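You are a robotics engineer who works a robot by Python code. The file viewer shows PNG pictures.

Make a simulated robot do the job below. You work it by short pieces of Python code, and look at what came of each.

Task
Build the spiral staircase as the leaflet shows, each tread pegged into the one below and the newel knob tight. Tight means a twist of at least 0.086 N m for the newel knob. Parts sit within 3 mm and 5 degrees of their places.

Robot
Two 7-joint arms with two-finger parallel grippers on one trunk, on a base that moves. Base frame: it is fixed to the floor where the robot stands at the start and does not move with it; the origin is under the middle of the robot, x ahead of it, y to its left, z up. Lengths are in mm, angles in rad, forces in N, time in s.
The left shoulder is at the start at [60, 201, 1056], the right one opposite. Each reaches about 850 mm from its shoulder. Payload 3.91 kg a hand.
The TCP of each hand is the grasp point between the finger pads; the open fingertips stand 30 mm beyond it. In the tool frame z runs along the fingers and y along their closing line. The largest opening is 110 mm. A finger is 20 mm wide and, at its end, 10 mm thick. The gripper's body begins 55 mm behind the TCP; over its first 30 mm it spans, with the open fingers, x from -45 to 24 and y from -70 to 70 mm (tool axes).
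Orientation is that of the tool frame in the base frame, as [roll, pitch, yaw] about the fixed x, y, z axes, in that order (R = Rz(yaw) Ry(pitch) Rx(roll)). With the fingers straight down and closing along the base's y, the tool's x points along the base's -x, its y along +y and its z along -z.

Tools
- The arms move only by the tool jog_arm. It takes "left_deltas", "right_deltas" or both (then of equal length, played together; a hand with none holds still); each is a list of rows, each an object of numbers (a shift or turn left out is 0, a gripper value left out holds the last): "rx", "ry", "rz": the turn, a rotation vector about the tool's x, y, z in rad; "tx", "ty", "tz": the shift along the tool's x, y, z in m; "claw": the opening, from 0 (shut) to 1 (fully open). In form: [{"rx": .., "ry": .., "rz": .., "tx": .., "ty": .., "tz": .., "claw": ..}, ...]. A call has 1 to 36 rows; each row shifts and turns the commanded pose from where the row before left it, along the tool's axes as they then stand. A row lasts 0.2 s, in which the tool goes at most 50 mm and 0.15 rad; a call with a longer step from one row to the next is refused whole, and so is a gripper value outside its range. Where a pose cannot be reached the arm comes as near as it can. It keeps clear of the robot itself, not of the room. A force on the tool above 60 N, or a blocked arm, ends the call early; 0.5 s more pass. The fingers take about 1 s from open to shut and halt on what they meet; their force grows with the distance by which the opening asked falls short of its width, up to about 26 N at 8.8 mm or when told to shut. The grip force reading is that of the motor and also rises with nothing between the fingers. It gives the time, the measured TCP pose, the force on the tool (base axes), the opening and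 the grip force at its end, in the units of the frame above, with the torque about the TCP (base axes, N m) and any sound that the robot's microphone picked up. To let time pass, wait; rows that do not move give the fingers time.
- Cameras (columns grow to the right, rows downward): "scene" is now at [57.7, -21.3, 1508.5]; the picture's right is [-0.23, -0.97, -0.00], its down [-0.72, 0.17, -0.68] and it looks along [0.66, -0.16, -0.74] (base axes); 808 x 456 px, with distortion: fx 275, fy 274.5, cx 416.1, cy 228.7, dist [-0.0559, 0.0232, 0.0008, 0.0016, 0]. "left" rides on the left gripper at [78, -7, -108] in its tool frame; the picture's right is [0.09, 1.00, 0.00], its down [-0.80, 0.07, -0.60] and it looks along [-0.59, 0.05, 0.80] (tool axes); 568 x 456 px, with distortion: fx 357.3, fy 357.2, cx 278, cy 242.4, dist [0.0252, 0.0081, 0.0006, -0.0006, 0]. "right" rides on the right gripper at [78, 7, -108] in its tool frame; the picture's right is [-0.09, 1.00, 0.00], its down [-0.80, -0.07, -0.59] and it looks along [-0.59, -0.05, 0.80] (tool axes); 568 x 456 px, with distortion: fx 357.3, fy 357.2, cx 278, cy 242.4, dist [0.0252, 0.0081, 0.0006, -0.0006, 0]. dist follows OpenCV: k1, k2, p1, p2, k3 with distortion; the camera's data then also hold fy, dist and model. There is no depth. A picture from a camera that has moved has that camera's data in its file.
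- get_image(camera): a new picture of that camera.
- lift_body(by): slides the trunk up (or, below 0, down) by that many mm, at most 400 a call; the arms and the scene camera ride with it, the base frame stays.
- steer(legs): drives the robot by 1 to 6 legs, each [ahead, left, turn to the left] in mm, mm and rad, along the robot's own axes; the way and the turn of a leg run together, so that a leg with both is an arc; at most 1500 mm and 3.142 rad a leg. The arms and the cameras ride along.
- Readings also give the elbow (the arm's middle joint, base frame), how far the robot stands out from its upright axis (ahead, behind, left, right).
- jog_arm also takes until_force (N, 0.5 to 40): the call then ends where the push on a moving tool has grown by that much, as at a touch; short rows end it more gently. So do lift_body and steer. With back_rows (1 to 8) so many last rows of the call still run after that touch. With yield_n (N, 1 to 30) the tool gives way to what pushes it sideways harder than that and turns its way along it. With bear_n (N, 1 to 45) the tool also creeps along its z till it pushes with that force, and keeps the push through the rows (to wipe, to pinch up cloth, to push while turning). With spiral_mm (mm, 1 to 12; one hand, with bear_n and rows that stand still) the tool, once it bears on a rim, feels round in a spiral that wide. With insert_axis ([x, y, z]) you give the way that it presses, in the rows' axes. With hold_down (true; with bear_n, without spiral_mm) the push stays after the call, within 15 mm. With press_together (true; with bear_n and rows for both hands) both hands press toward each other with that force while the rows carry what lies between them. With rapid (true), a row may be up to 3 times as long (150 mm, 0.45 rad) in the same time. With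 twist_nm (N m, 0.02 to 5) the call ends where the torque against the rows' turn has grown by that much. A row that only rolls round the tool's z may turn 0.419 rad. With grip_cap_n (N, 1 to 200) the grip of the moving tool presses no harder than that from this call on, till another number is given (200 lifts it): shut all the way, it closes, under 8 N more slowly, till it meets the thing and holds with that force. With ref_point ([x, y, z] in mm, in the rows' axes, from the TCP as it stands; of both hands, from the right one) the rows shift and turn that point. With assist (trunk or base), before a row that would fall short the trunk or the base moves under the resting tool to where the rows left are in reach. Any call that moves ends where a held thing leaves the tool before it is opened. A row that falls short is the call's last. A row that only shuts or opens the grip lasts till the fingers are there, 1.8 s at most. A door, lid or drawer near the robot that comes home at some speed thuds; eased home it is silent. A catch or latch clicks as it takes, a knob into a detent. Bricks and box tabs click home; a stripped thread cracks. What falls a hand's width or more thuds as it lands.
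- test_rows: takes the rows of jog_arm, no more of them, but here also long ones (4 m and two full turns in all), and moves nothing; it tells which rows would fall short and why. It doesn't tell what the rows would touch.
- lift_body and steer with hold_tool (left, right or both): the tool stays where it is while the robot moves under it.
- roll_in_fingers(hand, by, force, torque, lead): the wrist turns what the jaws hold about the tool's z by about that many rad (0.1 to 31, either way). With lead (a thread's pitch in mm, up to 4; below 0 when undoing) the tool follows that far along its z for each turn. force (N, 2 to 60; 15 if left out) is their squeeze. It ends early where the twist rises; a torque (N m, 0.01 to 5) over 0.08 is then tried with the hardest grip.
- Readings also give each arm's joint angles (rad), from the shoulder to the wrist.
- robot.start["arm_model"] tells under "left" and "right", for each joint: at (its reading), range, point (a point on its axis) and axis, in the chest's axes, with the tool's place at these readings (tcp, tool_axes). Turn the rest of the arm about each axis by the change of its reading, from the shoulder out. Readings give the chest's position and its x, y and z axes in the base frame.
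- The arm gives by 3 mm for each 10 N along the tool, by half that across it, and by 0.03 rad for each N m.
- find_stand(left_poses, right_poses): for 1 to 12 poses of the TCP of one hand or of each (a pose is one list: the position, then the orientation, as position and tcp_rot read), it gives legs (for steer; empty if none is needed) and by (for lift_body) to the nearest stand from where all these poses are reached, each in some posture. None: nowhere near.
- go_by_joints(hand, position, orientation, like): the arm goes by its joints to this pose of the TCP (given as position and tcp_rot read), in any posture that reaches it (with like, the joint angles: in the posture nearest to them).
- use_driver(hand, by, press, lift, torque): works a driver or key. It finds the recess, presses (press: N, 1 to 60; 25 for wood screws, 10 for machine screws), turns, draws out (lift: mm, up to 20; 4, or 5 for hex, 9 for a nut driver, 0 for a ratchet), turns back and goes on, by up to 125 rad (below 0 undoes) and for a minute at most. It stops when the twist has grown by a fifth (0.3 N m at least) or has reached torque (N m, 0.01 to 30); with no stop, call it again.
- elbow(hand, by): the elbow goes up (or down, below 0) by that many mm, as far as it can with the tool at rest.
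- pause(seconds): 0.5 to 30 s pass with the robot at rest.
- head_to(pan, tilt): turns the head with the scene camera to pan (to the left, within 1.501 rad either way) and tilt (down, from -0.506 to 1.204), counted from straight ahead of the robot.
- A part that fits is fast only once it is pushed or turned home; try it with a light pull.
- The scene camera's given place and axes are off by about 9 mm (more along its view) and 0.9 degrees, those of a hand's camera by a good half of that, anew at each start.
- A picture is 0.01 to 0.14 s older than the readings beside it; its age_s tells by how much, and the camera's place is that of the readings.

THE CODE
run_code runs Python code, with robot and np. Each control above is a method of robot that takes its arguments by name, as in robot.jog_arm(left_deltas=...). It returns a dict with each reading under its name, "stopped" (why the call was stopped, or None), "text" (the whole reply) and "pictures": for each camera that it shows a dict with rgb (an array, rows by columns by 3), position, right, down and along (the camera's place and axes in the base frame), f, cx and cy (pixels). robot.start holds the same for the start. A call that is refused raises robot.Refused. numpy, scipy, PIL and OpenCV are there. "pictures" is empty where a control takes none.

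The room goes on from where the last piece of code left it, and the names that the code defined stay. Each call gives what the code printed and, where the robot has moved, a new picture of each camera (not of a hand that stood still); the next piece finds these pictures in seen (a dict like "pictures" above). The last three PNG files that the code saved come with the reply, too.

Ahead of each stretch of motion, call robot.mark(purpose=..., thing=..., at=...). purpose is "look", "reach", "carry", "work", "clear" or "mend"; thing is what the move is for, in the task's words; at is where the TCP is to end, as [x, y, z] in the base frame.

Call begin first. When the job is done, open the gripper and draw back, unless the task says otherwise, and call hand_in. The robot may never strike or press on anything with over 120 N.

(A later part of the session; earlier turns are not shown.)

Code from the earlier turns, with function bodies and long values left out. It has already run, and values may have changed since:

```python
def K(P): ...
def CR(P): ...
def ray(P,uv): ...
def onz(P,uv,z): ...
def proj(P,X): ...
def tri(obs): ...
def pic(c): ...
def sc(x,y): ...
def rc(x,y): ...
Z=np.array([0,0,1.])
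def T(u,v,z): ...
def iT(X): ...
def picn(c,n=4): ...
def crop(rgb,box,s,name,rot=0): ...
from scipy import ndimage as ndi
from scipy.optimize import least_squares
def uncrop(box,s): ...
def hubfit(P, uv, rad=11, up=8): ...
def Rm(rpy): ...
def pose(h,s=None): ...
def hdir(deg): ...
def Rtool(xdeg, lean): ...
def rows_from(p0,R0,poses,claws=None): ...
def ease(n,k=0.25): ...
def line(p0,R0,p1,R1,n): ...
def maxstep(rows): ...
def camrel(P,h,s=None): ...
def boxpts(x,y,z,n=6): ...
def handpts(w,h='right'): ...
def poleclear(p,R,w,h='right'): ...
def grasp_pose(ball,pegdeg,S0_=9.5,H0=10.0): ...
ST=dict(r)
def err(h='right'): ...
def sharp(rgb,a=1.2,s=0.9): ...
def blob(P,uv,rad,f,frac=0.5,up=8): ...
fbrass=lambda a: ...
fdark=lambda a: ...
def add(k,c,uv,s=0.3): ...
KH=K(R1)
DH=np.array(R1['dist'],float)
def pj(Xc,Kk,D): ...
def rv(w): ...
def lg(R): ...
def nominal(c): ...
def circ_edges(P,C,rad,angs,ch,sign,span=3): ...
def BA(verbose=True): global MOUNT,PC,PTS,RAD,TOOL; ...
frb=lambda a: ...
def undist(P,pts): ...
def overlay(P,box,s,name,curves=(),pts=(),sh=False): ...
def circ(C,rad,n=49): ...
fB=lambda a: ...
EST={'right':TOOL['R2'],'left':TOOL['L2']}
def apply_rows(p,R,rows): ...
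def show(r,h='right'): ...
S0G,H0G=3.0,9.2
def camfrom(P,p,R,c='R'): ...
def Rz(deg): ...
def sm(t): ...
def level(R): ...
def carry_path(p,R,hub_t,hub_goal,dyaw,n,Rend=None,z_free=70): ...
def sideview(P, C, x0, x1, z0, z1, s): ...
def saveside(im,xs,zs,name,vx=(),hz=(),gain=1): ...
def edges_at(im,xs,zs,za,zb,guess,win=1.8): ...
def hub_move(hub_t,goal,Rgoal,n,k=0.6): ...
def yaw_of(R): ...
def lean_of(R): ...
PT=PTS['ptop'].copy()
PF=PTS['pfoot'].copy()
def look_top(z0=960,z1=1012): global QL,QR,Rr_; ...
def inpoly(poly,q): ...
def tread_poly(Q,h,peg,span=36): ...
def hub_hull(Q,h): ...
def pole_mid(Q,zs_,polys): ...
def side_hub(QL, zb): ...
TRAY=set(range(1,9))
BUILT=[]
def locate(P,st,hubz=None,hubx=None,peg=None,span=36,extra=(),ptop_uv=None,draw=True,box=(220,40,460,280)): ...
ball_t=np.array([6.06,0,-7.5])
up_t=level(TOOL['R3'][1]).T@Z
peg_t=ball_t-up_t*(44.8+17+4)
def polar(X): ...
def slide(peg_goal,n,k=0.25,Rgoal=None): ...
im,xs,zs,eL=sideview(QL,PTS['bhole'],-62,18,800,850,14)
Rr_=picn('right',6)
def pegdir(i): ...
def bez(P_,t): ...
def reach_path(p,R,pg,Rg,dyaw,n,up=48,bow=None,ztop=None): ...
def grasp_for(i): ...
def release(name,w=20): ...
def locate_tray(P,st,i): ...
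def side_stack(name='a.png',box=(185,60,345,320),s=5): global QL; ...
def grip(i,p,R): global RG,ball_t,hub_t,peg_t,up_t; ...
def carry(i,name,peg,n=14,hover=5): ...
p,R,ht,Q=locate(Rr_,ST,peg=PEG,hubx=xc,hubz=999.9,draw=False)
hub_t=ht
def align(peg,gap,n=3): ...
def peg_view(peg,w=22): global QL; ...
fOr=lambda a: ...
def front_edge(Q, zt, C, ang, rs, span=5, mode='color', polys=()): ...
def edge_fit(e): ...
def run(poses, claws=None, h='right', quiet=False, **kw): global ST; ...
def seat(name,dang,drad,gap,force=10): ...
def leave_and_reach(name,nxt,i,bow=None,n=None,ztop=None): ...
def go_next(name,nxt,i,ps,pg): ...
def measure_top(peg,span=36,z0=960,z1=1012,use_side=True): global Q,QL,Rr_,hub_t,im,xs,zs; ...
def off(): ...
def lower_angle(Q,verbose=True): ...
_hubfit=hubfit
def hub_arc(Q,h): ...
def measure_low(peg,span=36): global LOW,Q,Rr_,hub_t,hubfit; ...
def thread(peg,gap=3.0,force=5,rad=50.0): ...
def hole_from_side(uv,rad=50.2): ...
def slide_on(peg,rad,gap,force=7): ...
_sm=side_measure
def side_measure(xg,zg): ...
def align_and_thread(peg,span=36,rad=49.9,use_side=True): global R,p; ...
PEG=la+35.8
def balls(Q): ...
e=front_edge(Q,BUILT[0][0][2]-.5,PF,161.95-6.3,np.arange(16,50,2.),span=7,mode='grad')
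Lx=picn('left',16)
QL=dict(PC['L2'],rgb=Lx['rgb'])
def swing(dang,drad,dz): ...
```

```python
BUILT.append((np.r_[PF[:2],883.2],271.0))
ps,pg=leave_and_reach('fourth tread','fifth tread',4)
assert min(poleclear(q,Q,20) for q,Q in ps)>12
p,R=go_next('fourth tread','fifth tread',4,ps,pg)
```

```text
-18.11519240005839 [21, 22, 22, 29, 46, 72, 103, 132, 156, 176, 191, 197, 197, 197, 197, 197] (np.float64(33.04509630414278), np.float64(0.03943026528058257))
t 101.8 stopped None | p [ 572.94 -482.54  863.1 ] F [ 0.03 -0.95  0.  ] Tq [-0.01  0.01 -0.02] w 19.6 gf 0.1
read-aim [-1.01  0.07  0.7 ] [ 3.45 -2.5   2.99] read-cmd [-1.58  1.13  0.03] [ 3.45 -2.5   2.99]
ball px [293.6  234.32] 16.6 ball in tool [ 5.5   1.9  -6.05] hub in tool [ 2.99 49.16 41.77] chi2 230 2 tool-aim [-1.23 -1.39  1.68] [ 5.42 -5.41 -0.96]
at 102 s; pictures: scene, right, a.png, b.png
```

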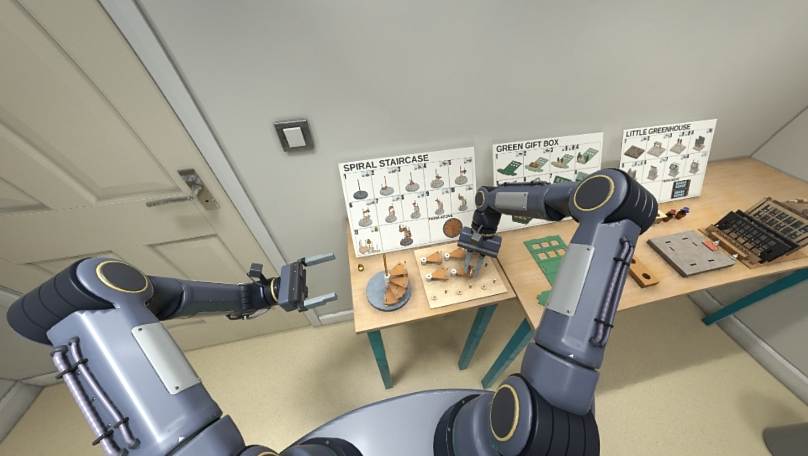

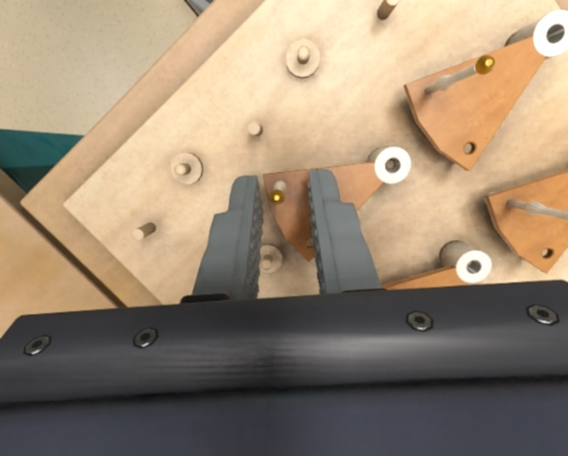

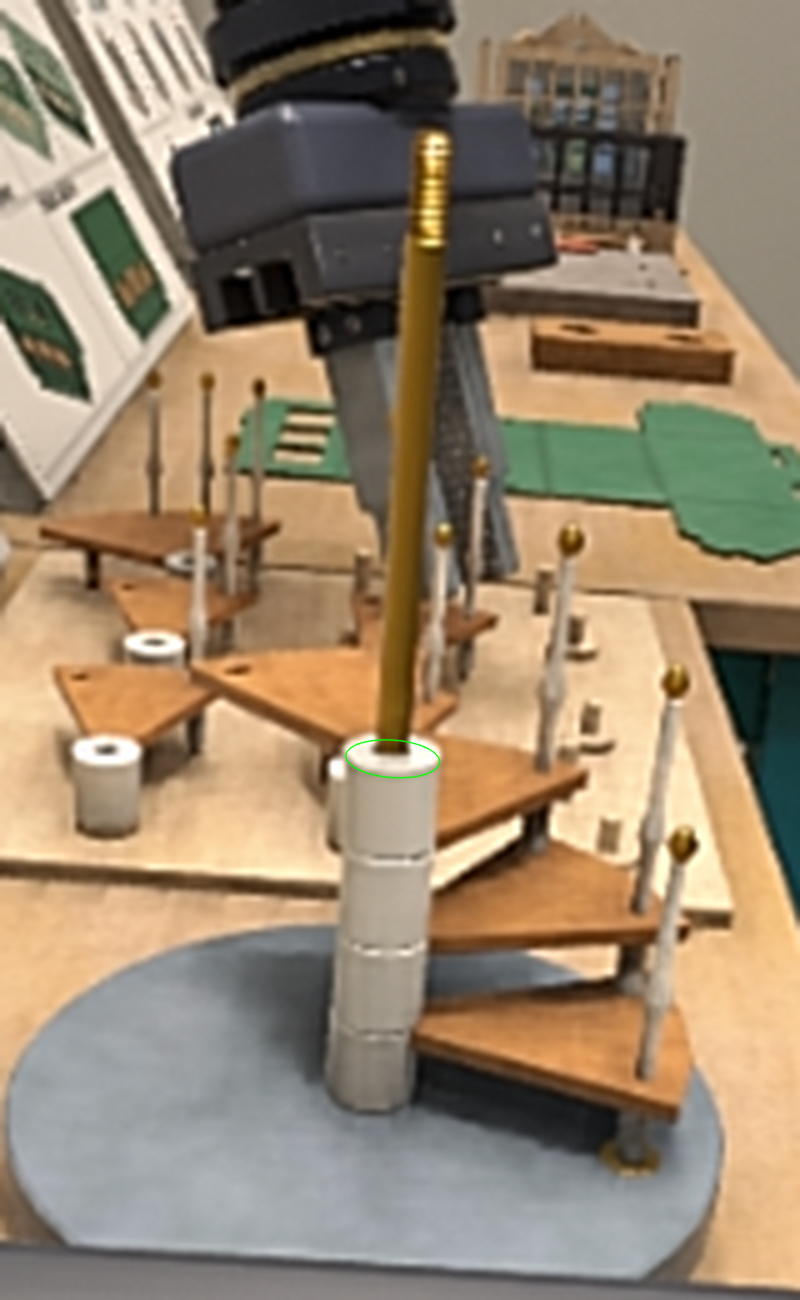

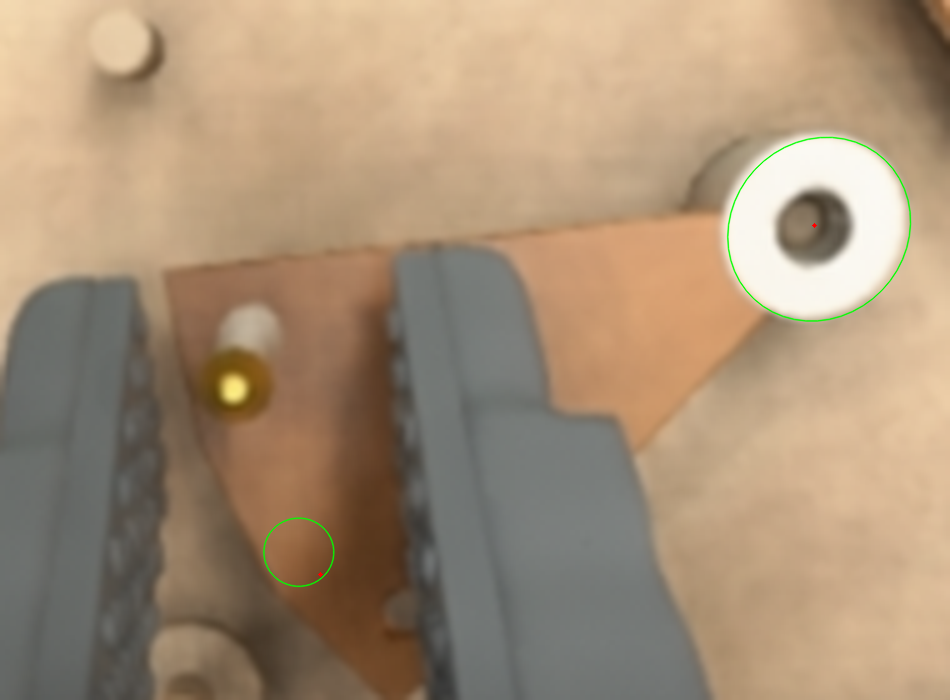

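```python
TA={i:-108.4 for i in range(9)}
def ball_of(i):
    b=PTS['hub%d'%i]+hdir(TA[i])*50.1
    if abs(TA[i]+108.4)<.01: b=(b+PTS['ball%d'%i])/2
    b[2]=871.6;return b
def grasp_for(i): return grasp_pose(ball_of(i),TA[i],S0G,H0G)
def locate_tray(P,st,i,free=False):
    p0,R0=pose('right',st);N=nominal('R');Q=camfrom(P,p0,R0);pts=[]
    HP=[(0,300),(190,290),(205,270),(214,208),(228,170),(332,166),(356,200),(386,286),(568,276),(568,456),(0,456)]
    for j in TRAY:
        q=proj(Q,PTS['hub%d'%j])[0]
        if 26<q[0]<540 and 26<q[1]<440 and inpoly(HP,q)<-19:
            try:
                u_,wh=hubfit(P,q,25)
                if np.hypot(*(np.array(u_)-q))<7 and wh[0]>.8*wh[1]: pts.append((PTS['hub%d'%j],u_,.2 if j==i else .5))
            except Exception: pass
    b=ball_of(i);q=proj(Q,b)[0];ub,d=blob(P,q,12,fbrass,0.55)
    if not free: pts.append((b,ub,.5))
    def f(x):
        p=p0+x[:3];R=rv(x[3:6])@R0;c=p+R@MOUNT['R'][0];M=MOUNT['R'][1]@R.T
        return np.concatenate([x[:3]/.8,x[3:6]/1.6,(p+R@N[0]-P['position'])/.8,lg(CR(P).T@N[1]@R.T)/1.6]+[(pj(((X-c)@M.T)[None],KH,DH)[0]-q)/s for X,q,s in pts])
    s=least_squares(f,np.zeros(6),method='lm');p=p0+s.x[:3];R=rv(s.x[3:])@R0
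    d_=iT(onz(camfrom(P,p,R),ub,871.6)-PTS['hub%d'%i]);ang=np.degrees(np.arctan2(d_[1],d_[0]))
    print('ball px',np.array(ub),round(d,1),'at %.1f mm %.1f deg'%(np.hypot(*d_[:2]),ang),'ball in tool',R.T@(b-p),'chi2 %.0f'%(2*s.cost),len(pts),'tool-aim',iT(p-EST['right'][0]),iT(lg(R@EST['right'][1].T)))
    overlay(camfrom(P,p,R),(230,120,420,260),5,'b.png',[circ(PTS['hub%d'%i],8),circ(b,2.4)],[q for X,q,s in pts]+[ub])
    global CHI,ANG;CHI=2*s.cost;ANG=ang
    return p,R
TA[4]=-121.5
P=picn('right',6);p,R=locate_tray(P,ST,4,free=True);TA[4]=ANG;p,R=locate_tray(P,ST,4)
```

```text
ball px [276.63 196.38] 12.6 at 50.1 mm -121.5 deg ball in tool [17.11 -1.33 -2.68] chi2 6 1 tool-aim [-0.02 -1.09  0.29] [ 4.36 -1.61  3.02]
ball px [276.63 196.38] 12.6 at 50.1 mm -121.5 deg ball in tool [17.1  -1.34 -2.71] chi2 6 2 tool-aim [-0.02 -1.09  0.27] [ 4.35 -1.61  3.03]
at 102 s; pictures: b.png
```

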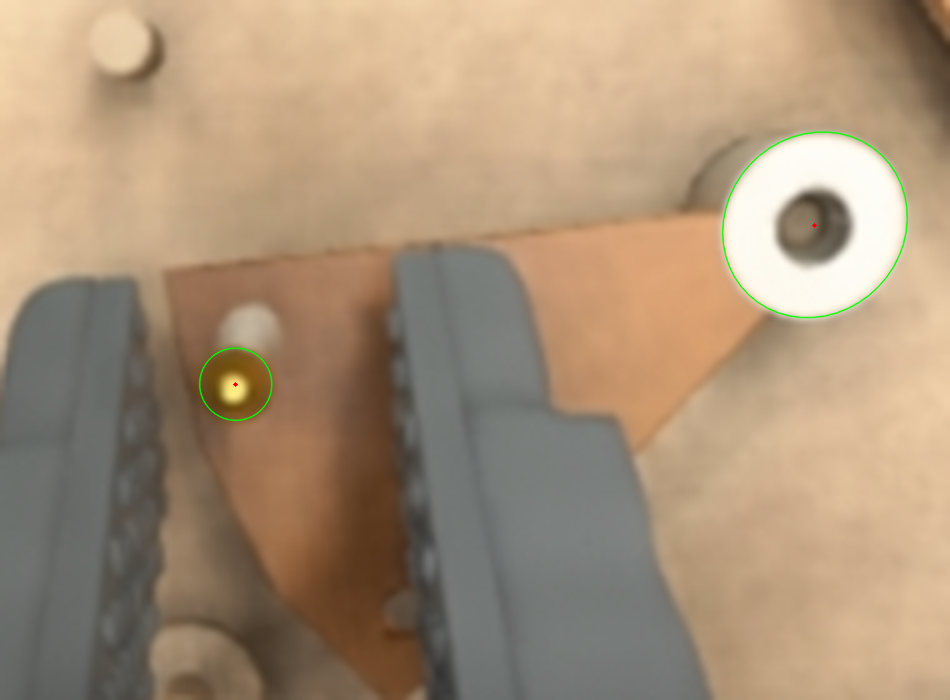

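```python
def grip(i,p,R):
    global hub_t,ball_t,up_t,peg_t,RG
    assert CHI<40
    EST['right']=(p,R);pg,Rg=grasp_for(i);Rg=rv(0.6*lg(Rg@R.T))@R
    r=run([(pg,Rg),(pg,Rg)],[12/110,0.0],quiet=True);show(r)
    P=picn('right',6);p,R=locate_tray(P,ST,i);EST['right']=(p,R)
    RG=level(R);up_t=RG.T@Z;hub_t=R.T@(PTS['hub%d'%i]-p)
    b=PTS['hub%d'%i]+hdir(TA[i])*50.1;b[2]=871.6;ball_t=R.T@(b-p);ball_t[1]=0;peg_t=ball_t-up_t*(44.8+17+4)
    print('lean',lean_of(R),'tilt y',R[2,1]*1000,'ball_t',ball_t,'peg_t',peg_t)
    return r
def carry(i,name,peg,n=14,hover=5):
    p,R=EST['right'];dyaw=peg-360-TA[i]
    n=max(n,int(np.ceil(abs(np.radians(dyaw))*1.65/0.145)))
    ps=carry_path(p,R,hub_t,PT+Z*(17+24),dyaw,n)
    q,Q=ps[-1];ps+=[(q-Z*(24-hover)*k,Q) for k in(.35,.8,1)]
    rows=rows_from(p,R,ps);print(maxstep(rows),len(rows),dyaw)
    t=robot.test_rows(right_deltas=rows)['text'];print(t);assert t.startswith('every row')
    robot.mark(purpose='carry',thing=name,at=[float(x) for x in q-Z*(PT[2]+24-BUILT[-1][0][2])])
    r=run(ps);TRAY.discard(i);print(r['right_joint angles']);return r
EST['right']=(p,R);pg,Rg=grasp_for(4)
robot.mark(purpose='mend',thing='fifth tread',at=[float(x) for x in pg])
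r=run(line(p,R,pg,Rg,4))
p,R=locate_tray(picn('right',6),ST,4)
robot.mark(purpose='reach',thing='fifth tread',at=[float(x) for x in pg])
r=grip(4,p,R)
```

```text
t 102.9 stopped None | p [ 562.27 -478.05  859.9 ] F [ 0.96  0.45 -0.4 ] Tq [ 0.01 -0.01 -0.04] w 19.6 gf 0.1
read-aim [-0.84  0.28 -2.5 ] [-3.66  1.26 -4.89] read-cmd [-1.42  0.25 -2.9 ] [ 0.21 -1.29 -1.86]
ball px [280.66 230.39] 12.4 at 50.0 mm -122.0 deg ball in tool [ 6.77 -0.85 -8.6 ] chi2 28 3 tool-aim [ 0.65  0.48 -1.31] [-2.23  2.25 -2.75]
t 103.6 stopped None | p [ 562.26 -478.46  862.3 ] F [-0.02  0.63  0.8 ] Tq [0.04 0.02 0.  ] w 2.9 gf 26.2
ball px [283.61 230.96] 10.6 at 50.1 mm -121.4 deg ball in tool [ 5.98 -0.07 -7.01] chi2 18 3 tool-aim [-0.03  0.07  0.46] [-1.85  1.76 -2.49]
lean 21.979294932721324 tilt y -3.8008992697970845 ball_t [ 5.98  0.   -7.01] peg_t [-18.64   0.    54.01]
at 104 s; pictures: scene, right, b.png
```

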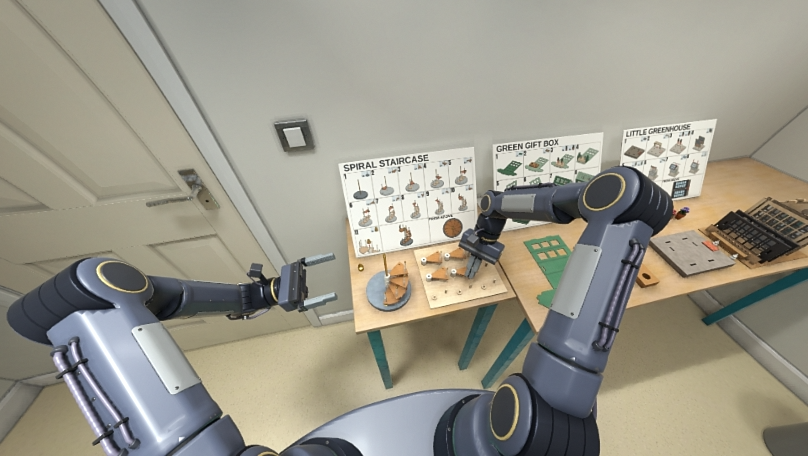

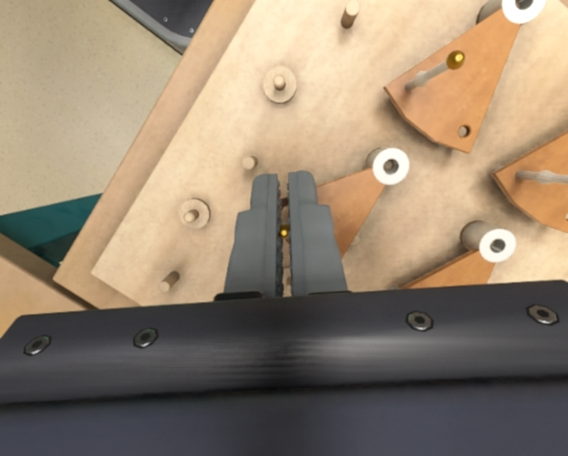

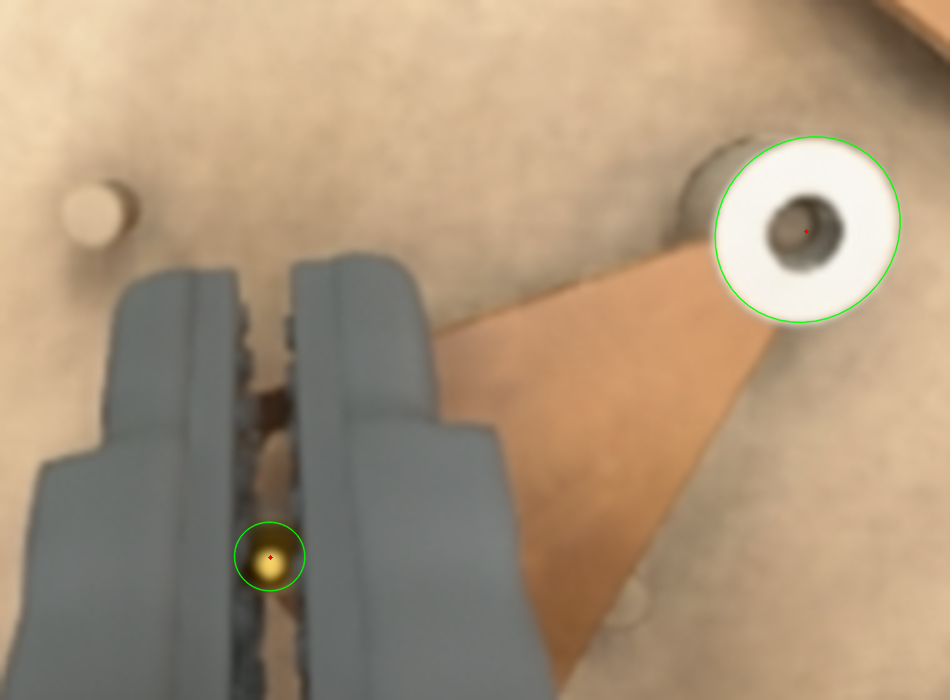

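```python
PEG=307.3
r=carry(4,'fifth tread',PEG,n=14)
p,R=measure_top(PEG);la=lower_angle(Q);print(off(),balls(Q))
```

```text
(np.float64(30.799908567778502), np.float64(0.13948362607682394)) 20 68.7669205472138
every row is in reach
t 108.1 stopped None | p [ 613.27 -272.38 1035.9 ] F [-0.07 -0.6   0.2 ] Tq [0.01 0.01 0.  ] w 2.9 gf 26.0
read-aim [-0.28  1.02 -1.56] [-5.9  -1.64  3.8 ] read-cmd [-0.23  1.54 -2.82] [-7.34 -1.3   1.59]
[-0.122, 0.918, 0.522, 1.058, -0.6, 1.833, 0.328]
hub-pole [-1.65  1.49 21.02] hub z 1000.6 in hand [ 4.62 48.03 40.5 ] chi2 20/91 rim 52 pole 14 pts 4 fit-read [-0.37  0.68  0.74] [ 2.03  0.42 -0.84]
side: flanks 0.15 0.45 middle 0.25 under 983.1 top 1000.7
peg (48.61, 307.71, 164.4) tilt [-3.87 -1.23  0.  ]
lower edge offs [-0.36  0.8 ] sd 0.15 -> angle 271.92 ball (52.48, 272.65, 112.8)
2.2274304191186283 [(49.55, 164.28), (50.57, 200.71), (51.22, 235.89), (52.48, 272.65)]
at 108 s; pictures: scene, right, a.png
```

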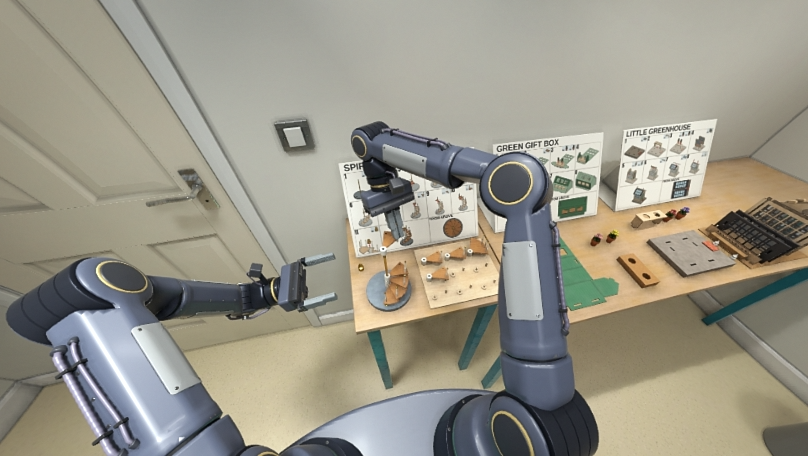

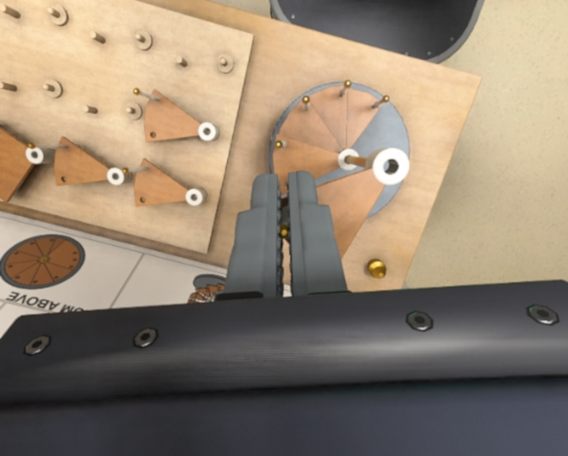

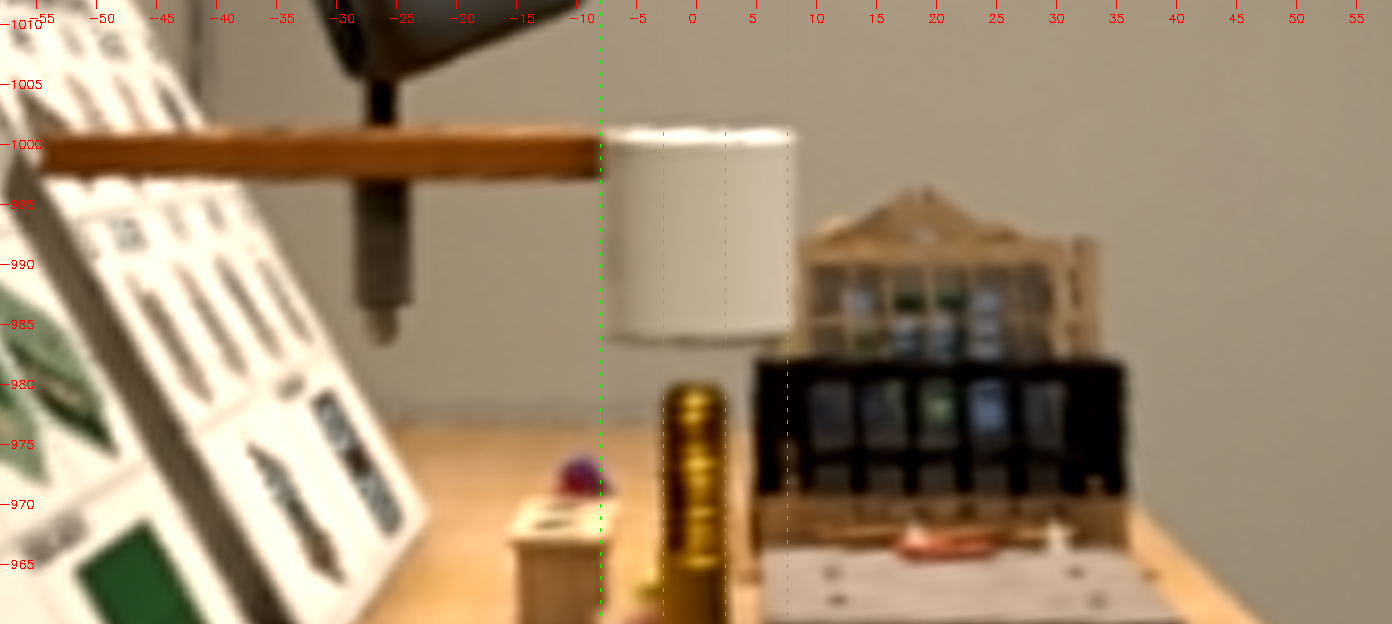

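```python
p,R,ht,Q=locate(Rr_,ST,peg=PEG,box=(250,70,430,230))
overlay(Q,(320,130,420,200),13,'a.png',[circ(p+R@ht,7.9),circ(PT,2.6),circ(BUILT[-1][0],7.9),np.array([BUILT[-1][0],PT])],sh=True)
print(hubfit(Rr_,(390,165),24),hub_arc(Q,p+R@ht))
```

```text
hub-pole [-1.96  1.4  20.99] hub z 1000.6 in hand [ 4.91 48.04 40.63] chi2 18/92 rim 53 pole 14 pts 4 fit-read [-0.37  0.68  0.73] [ 2.02  0.42 -0.83]
((391.7451934814453, 163.5845012664795), (34.51902770996094, 45.72425079345703)) (array([390.63, 166.12]), np.float64(7.930947070795745))
at 108 s; pictures: b.png, a.png
```

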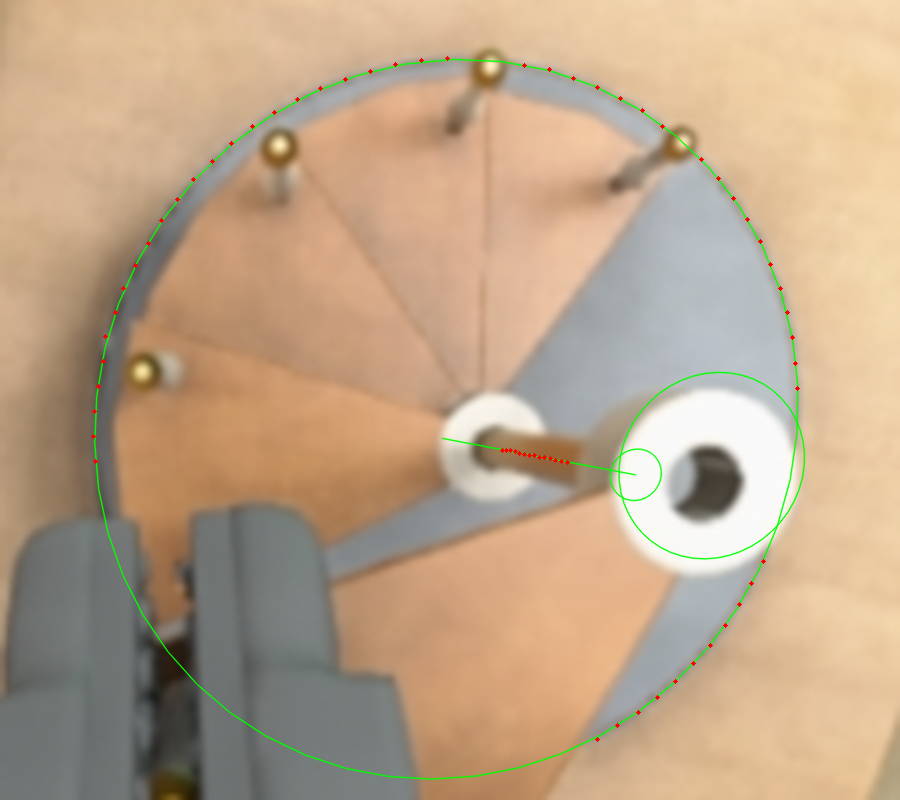

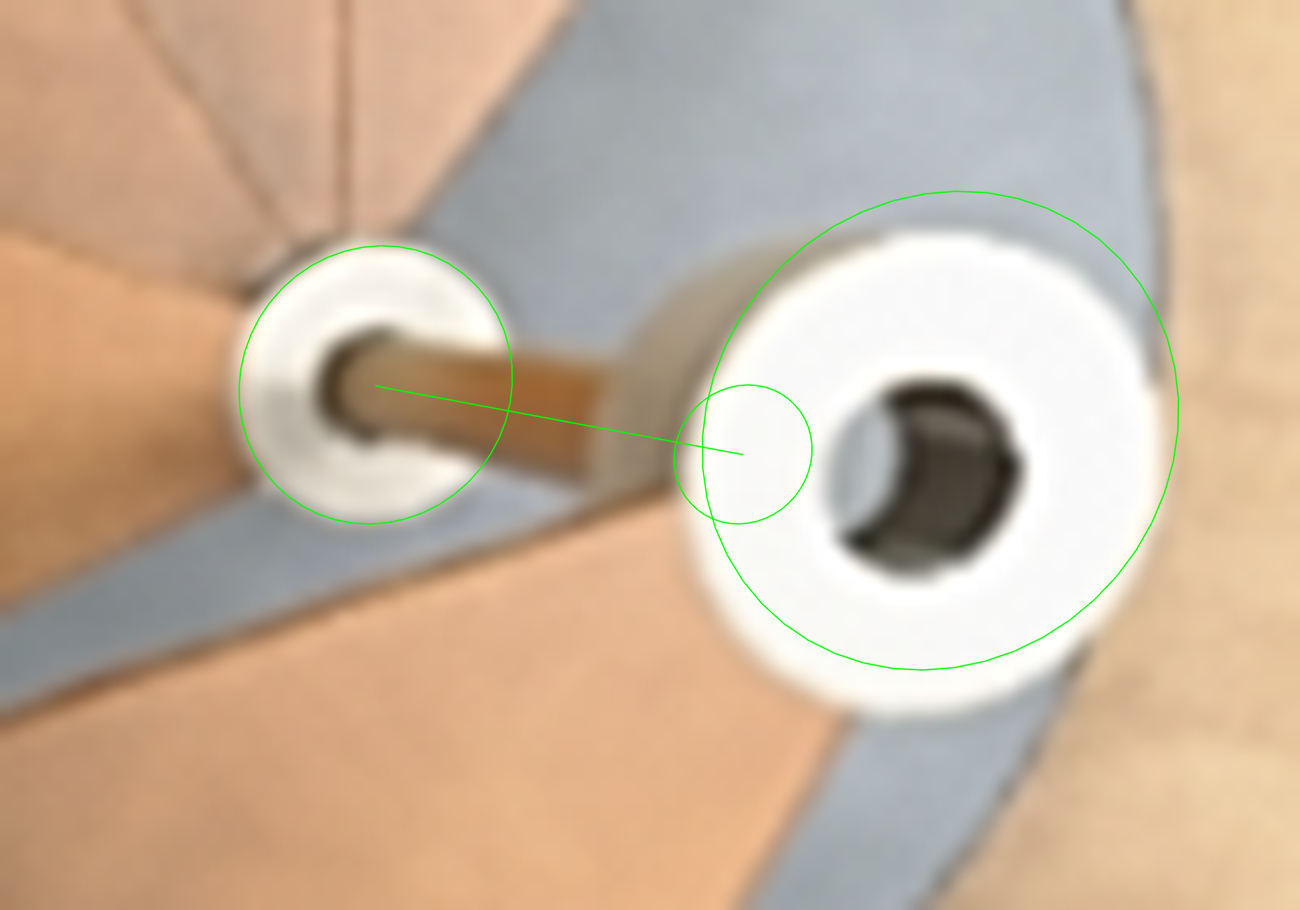

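```python
_locate=locate
def locate(P,st,**kw):
    global hubfit
    p,R=pose('right',st);uvh,rad=hub_arc(camfrom(P,p,R),p+R@hub_t);assert abs(rad-7.9)<.35,rad
    hubfit=lambda P,q,rad=11,up=8:((uvh,None) if rad==24 else _hubfit(P,q,rad,up))
    try: return _locate(P,st,**kw)
    finally: hubfit=_hubfit
hub_t=np.array([3.63,47.6,40.3])
def side_measure(xg,zg):
    xc,zb=_sm(xg,zg);return xc-0.25,zb
p,R=measure_top(PEG);la=lower_angle(Q);print(off())
```

```text
hub-pole [-0.51  1.42 20.81] hub z 1000.4 in hand [ 3.58 47.57 40.28] chi2 18/92 rim 53 pole 14 pts 4 fit-read [-0.38  0.68  0.73] [ 2.01  0.38 -0.86]
side: flanks 0.06 0.46 middle 0.26 under 983.1 top 1000.7
hub-pole [-0.4   1.64 19.88] hub z 999.5 in hand [ 3.2  47.77 40.99] chi2 23/94 rim 53 pole 14 pts 4 fit-read [-0.26  0.7   0.58] [ 1.94  0.95 -0.88]
peg (48.64, 307.8, 164.2) tilt [-3.96 -0.69  0.  ]
lower edge offs [-0.34  0.83] sd 0.15 -> angle 271.95 ball (52.46, 272.69, 112.8)
1.690284265615987
at 108 s; pictures: a.png, b.png
```

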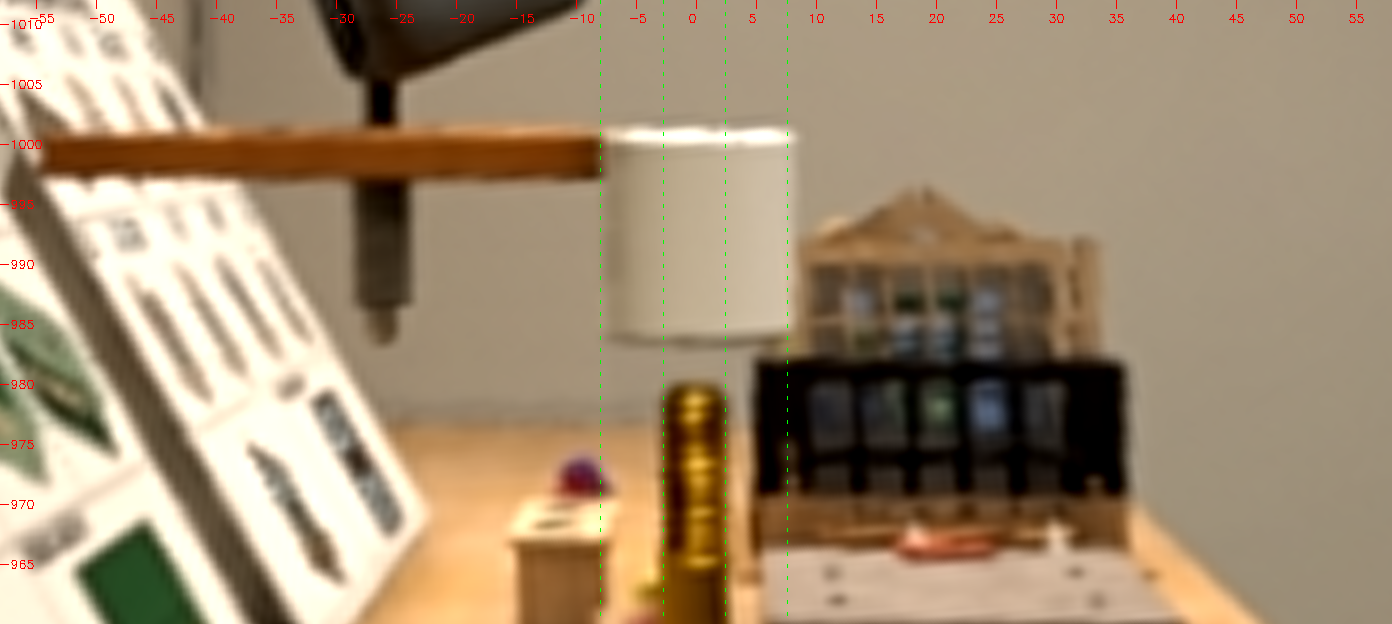

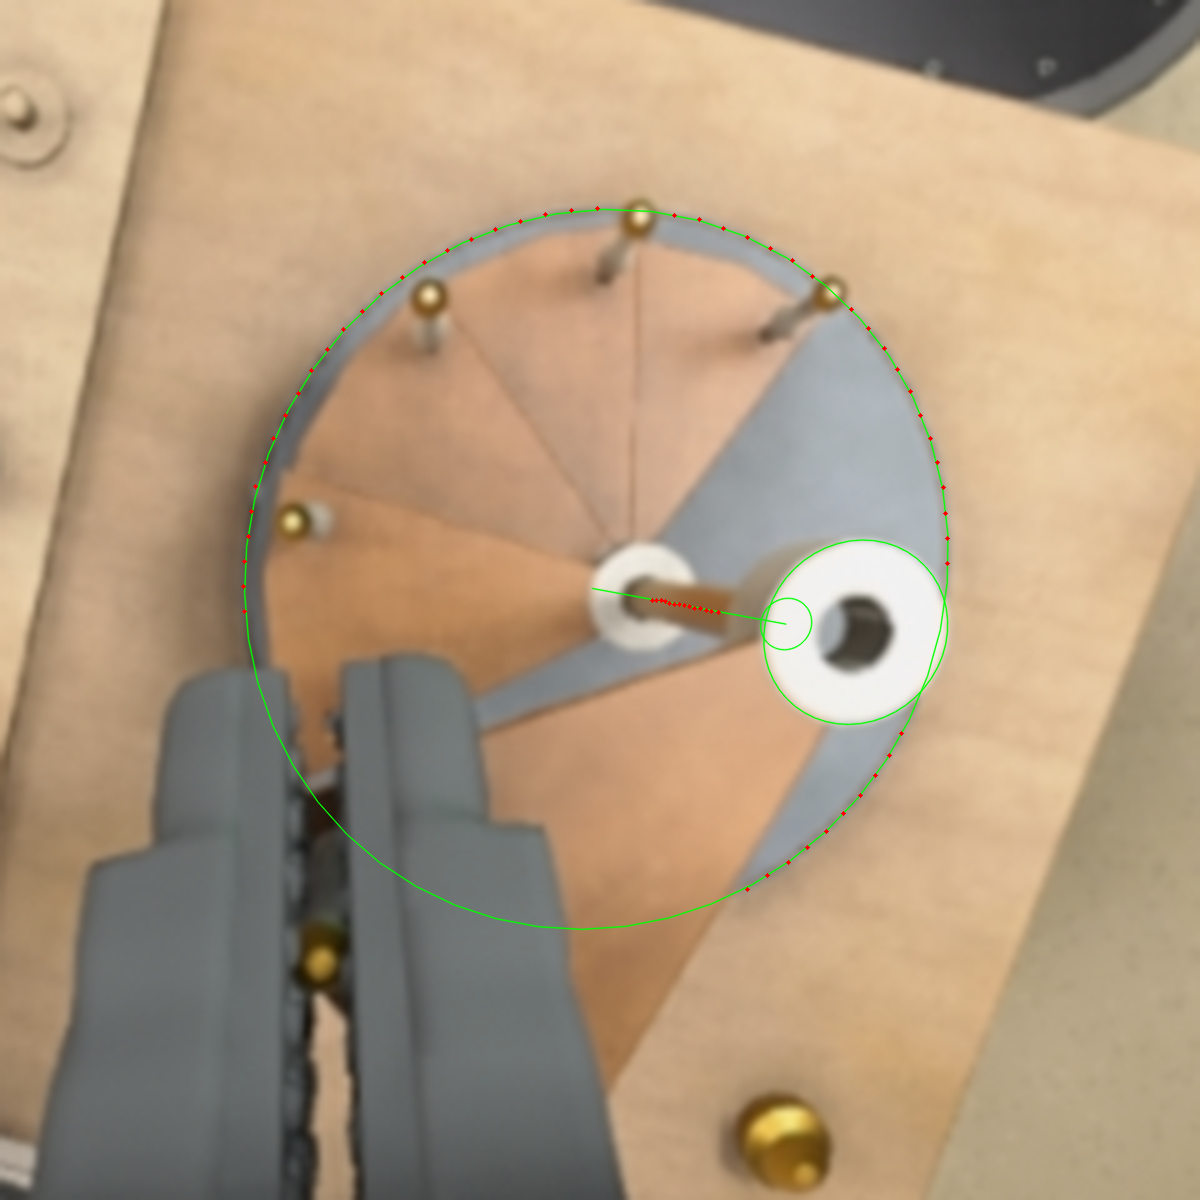

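```python
def side_measure(xg,zg):
    m=(zs<=zg-6)&(zs>=zg-14);pr=im[m].mean(0);g=np.linalg.norm(np.gradient(ndi.gaussian_filter1d(pr,2,axis=0),axis=0),axis=1)
    cand=np.arange(xg-1.5,xg+1.5,.05);gi=lambda x:np.interp(x,xs,g)
    gl=gi(cand-7.7);gr=gi(cand+7.7);xc=cand[np.argmax(gl+gr)]
    m=(xs>xc-6)&(xs<xc+6);pz=im[:,m].mean(1);k=np.where(abs(zs-zg)<2.5)[0];zt=zs[k[np.argmax(pz[k,2])]]
    print('side: flanks',cand[np.argmax(gl)].round(2),cand[np.argmax(gr)].round(2),'middle %.2f'%xc,'top %.1f'%zt)
    return xc-0.1,zt-16.25
hub_t=np.array([3.58,47.57,40.28])
p,R=measure_top(PEG)
PEG=la+35.3
r=align_and_thread(PEG)
if r: p,R=measure_low(PEG)
```

```text
hub-pole [-0.51  1.43 20.84] hub z 1000.5 in hand [ 3.58 47.58 40.28] chi2 18/92 rim 53 pole 14 pts 4 fit-read [-0.37  0.69  0.75] [ 2.03  0.41 -0.87]
side: flanks 0.06 0.46 middle 0.36 top 1000.7
hub-pole [-0.42  1.36 21.03] hub z 1000.6 in hand [ 3.63 47.53 40.11] chi2 20/94 rim 53 pole 14 pts 4 fit-read [-0.3   0.67  0.76] [ 2.08  0.77 -0.87]
peg (48.65, 307.76, 164.4) tilt [-3.82 -0.87  0.  ]
t 109.3 stopped None | p [ 612.59 -273.64 1033.6 ] F [ 0.63  0.02 -0.3 ] Tq [0. 0. 0.] w 2.9 gf 25.8
hub-pole [ 0.29  0.7  19.15] hub z 998.8 in hand [ 3.6  47.55 40.09] chi2 18/92 rim 54 pole 13 pts 4 fit-read [0.95 0.87 0.89] [1.22 0.49 1.26]
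side: flanks 1.11 -0.34 middle -0.44 top 998.8
hub-pole [ 0.39  0.67 19.22] hub z 998.8 in hand [ 3.6  47.53 40.03] chi2 20/94 rim 54 pole 13 pts 4 fit-read [1.03 0.85 0.89] [1.26 0.9  1.25]
peg (49.56, 308.05, 162.2) tilt [ 5.05 -2.67  0.  ]
t 110.2 stopped None | p [ 612.24 -274.47 1034.3 ] F [-0.1   0.03  0.2 ] Tq [ 0.03  0.02 -0.02] w 2.9 gf 26.1
hub-pole [-0.53 -0.63 18.51] hub z 998.1 in hand [ 3.6  47.55 40.02] chi2 14/90 rim 54 pole 11 pts 4 fit-read [ 0.44  0.42 -0.45] [ 0.21 -0.02  1.66]
side: flanks 1.88 0.38 middle 0.38 top 998.0
hub-pole [-0.43 -0.6  18.41] hub z 998.0 in hand [ 3.54 47.56 40.09] chi2 15/92 rim 54 pole 11 pts 4 fit-read [ 0.54  0.42 -0.48] [0.19 0.43 1.63]
peg (50.12, 306.37, 161.5) tilt [ 3.98 -3.14  0.  ]
t 111.2 stopped None | p [ 612.63 -273.86 1033.2 ] F [-0.45  0.24 -0.6 ] Tq [-0.   -0.01  0.  ] w 2.9 gf 26.5
hub-pole [-1.06  0.2  17.89] hub z 997.5 in hand [ 3.51 47.57 40.07] chi2 15/93 rim 57 pole 11 pts 4 fit-read [-0.41  0.94  0.38] [-0.42  0.04 -0.17]
side: flanks 0.86 1.16 middle 1.11 top 997.7
hub-pole [-1.04  0.16 18.04] hub z 997.6 in hand [ 3.56 47.54 39.96] chi2 15/95 rim 57 pole 11 pts 4 fit-read [-0.39  0.93  0.4 ] [-0.39  0.11 -0.18]
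peg (49.24, 306.11, 161.3) tilt [-5.74 -0.28  0.  ]
not aligned
at 111 s; pictures: scene, right, a.png, b.png
```

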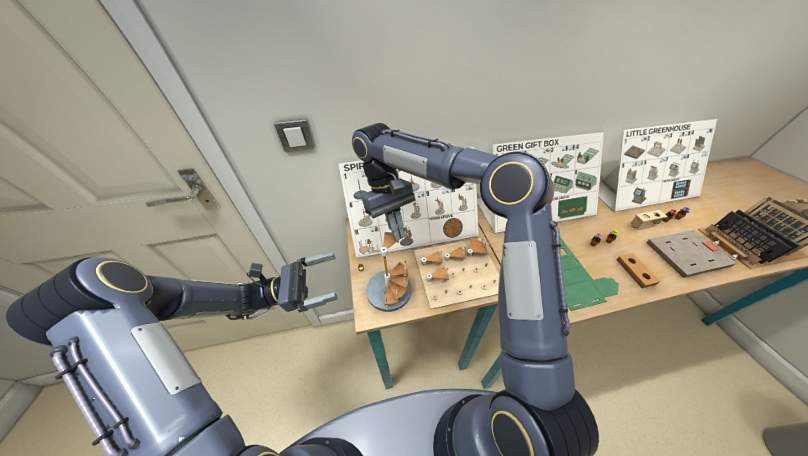

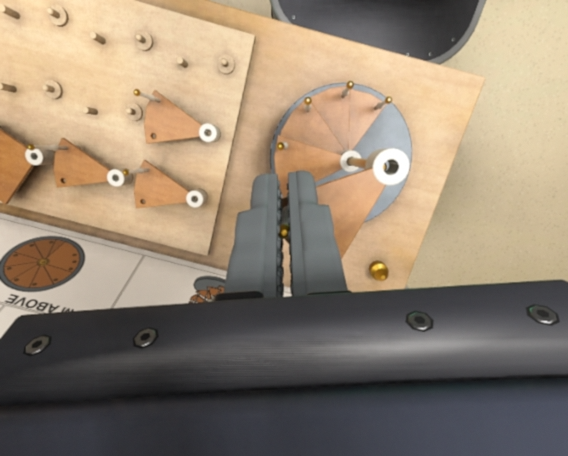

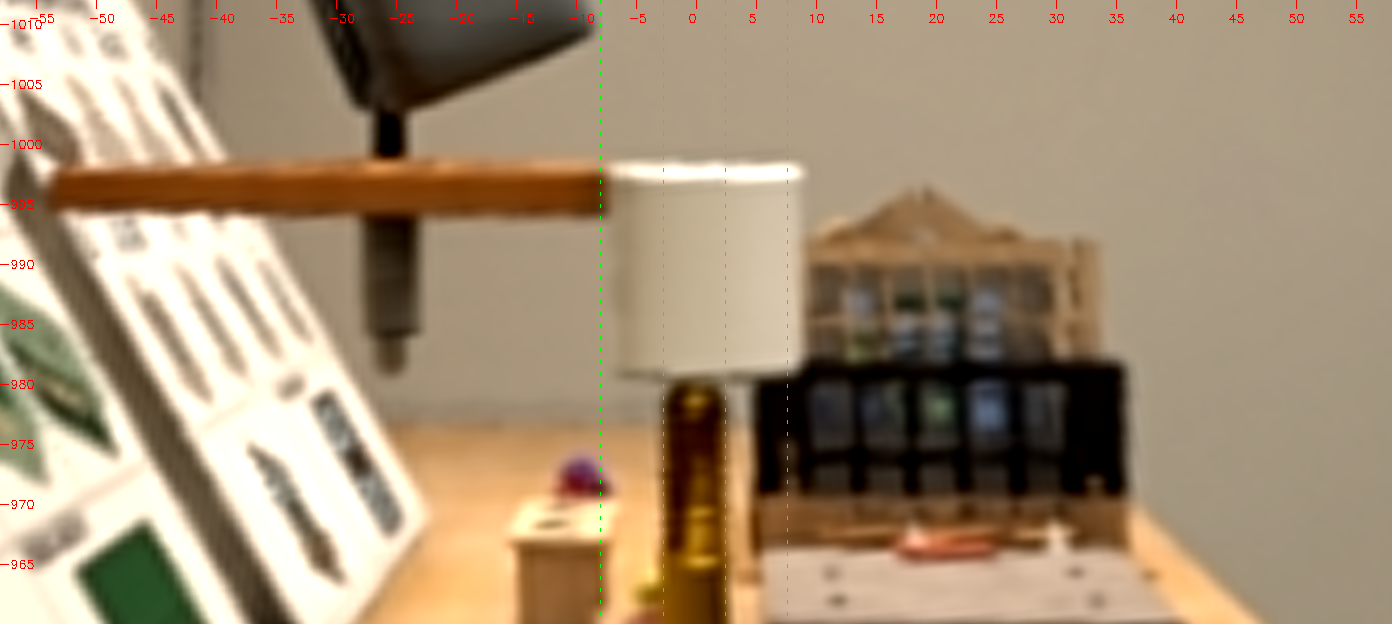

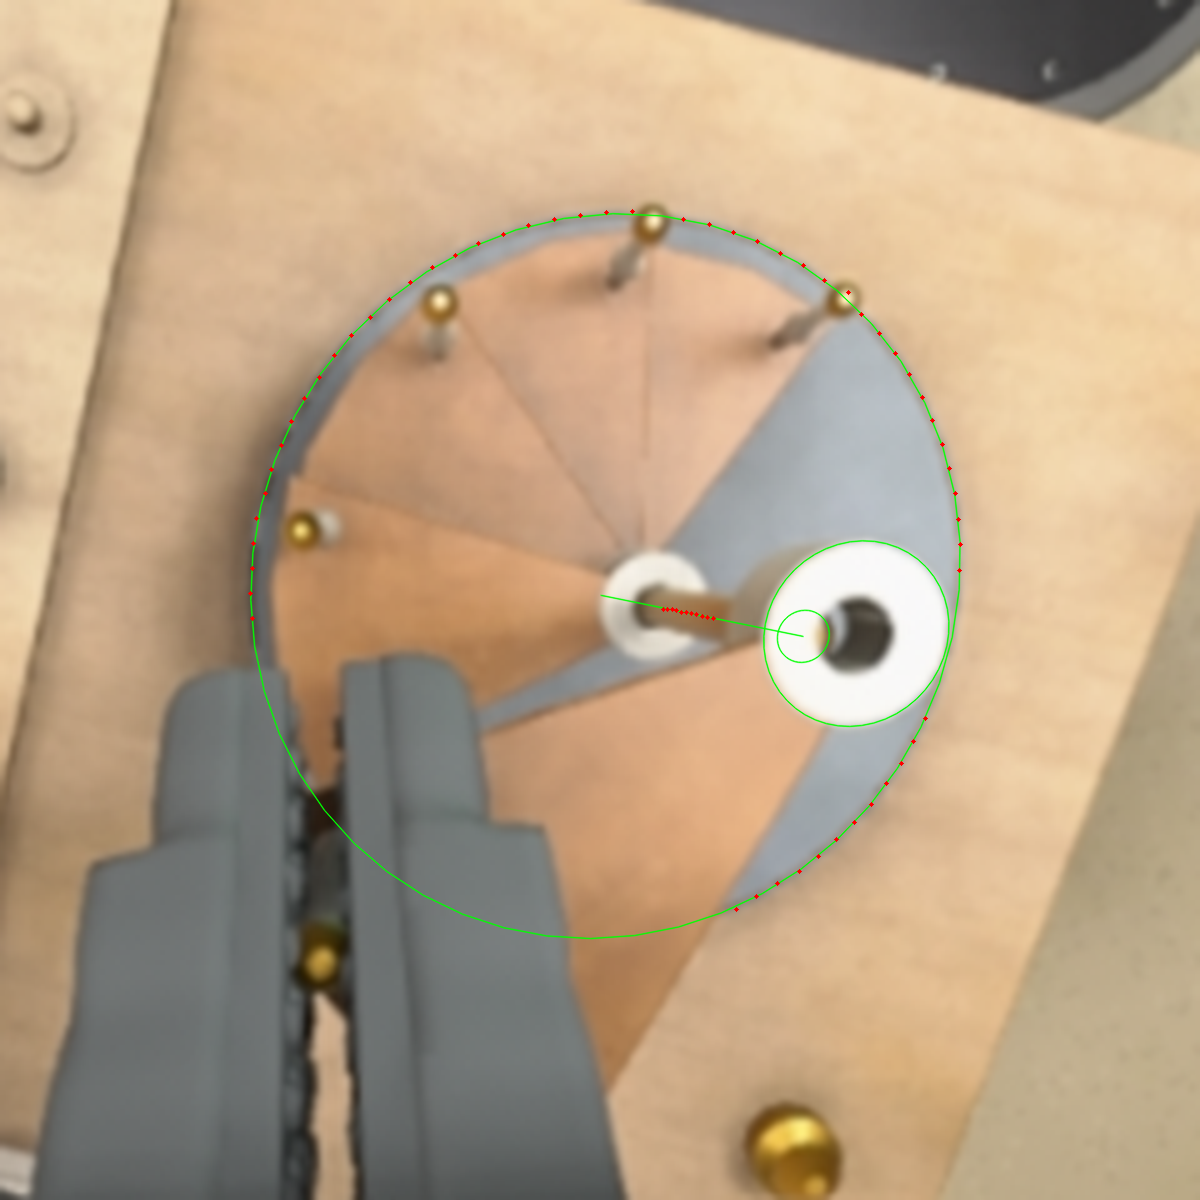

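```python
r=thread(PEG,gap=2.0,rad=49.9,force=7)
p,R=measure_low(PEG)
```

```text
t 116.2 stopped None | p [ 616.63 -272.64  941.3 ] F [-0.51  1.09  0.8 ] Tq [ 0.08  0.03 -0.06] w 2.9 gf 26.5
read-aim [ 3.22  0.21 -0.96] [ 2.14  0.5  -4.69] read-cmd [ 1.34  2.52 -2.51] [-1.9  -3.45 -5.06]
hub-pole [  0.36  -0.07 -73.32] hub z 906.3 in hand [ 4.96 47.16 40.73] chi2 46/79 rim 45 pole 11 pts 3 fit-read [-1.58  0.26  0.97] [1.3  0.12 1.11]
rigid rod (50.32, 309.21, 90.8) peg (50.35, 309.17, 70.0) ball (50.25, 309.29, 135.8) | seen ball (50.21, 309.34, 135.8) edge offs [-0.49  0.25] sd 0.07 -> rod angle 309.50 | hub gap 6.6
lower edge offs [-0.96  0.99] sd 0.10 -> angle 272.13 ball (52.24, 273.82, 112.8)
at 116 s; pictures: scene, right, b.png, a.png
```

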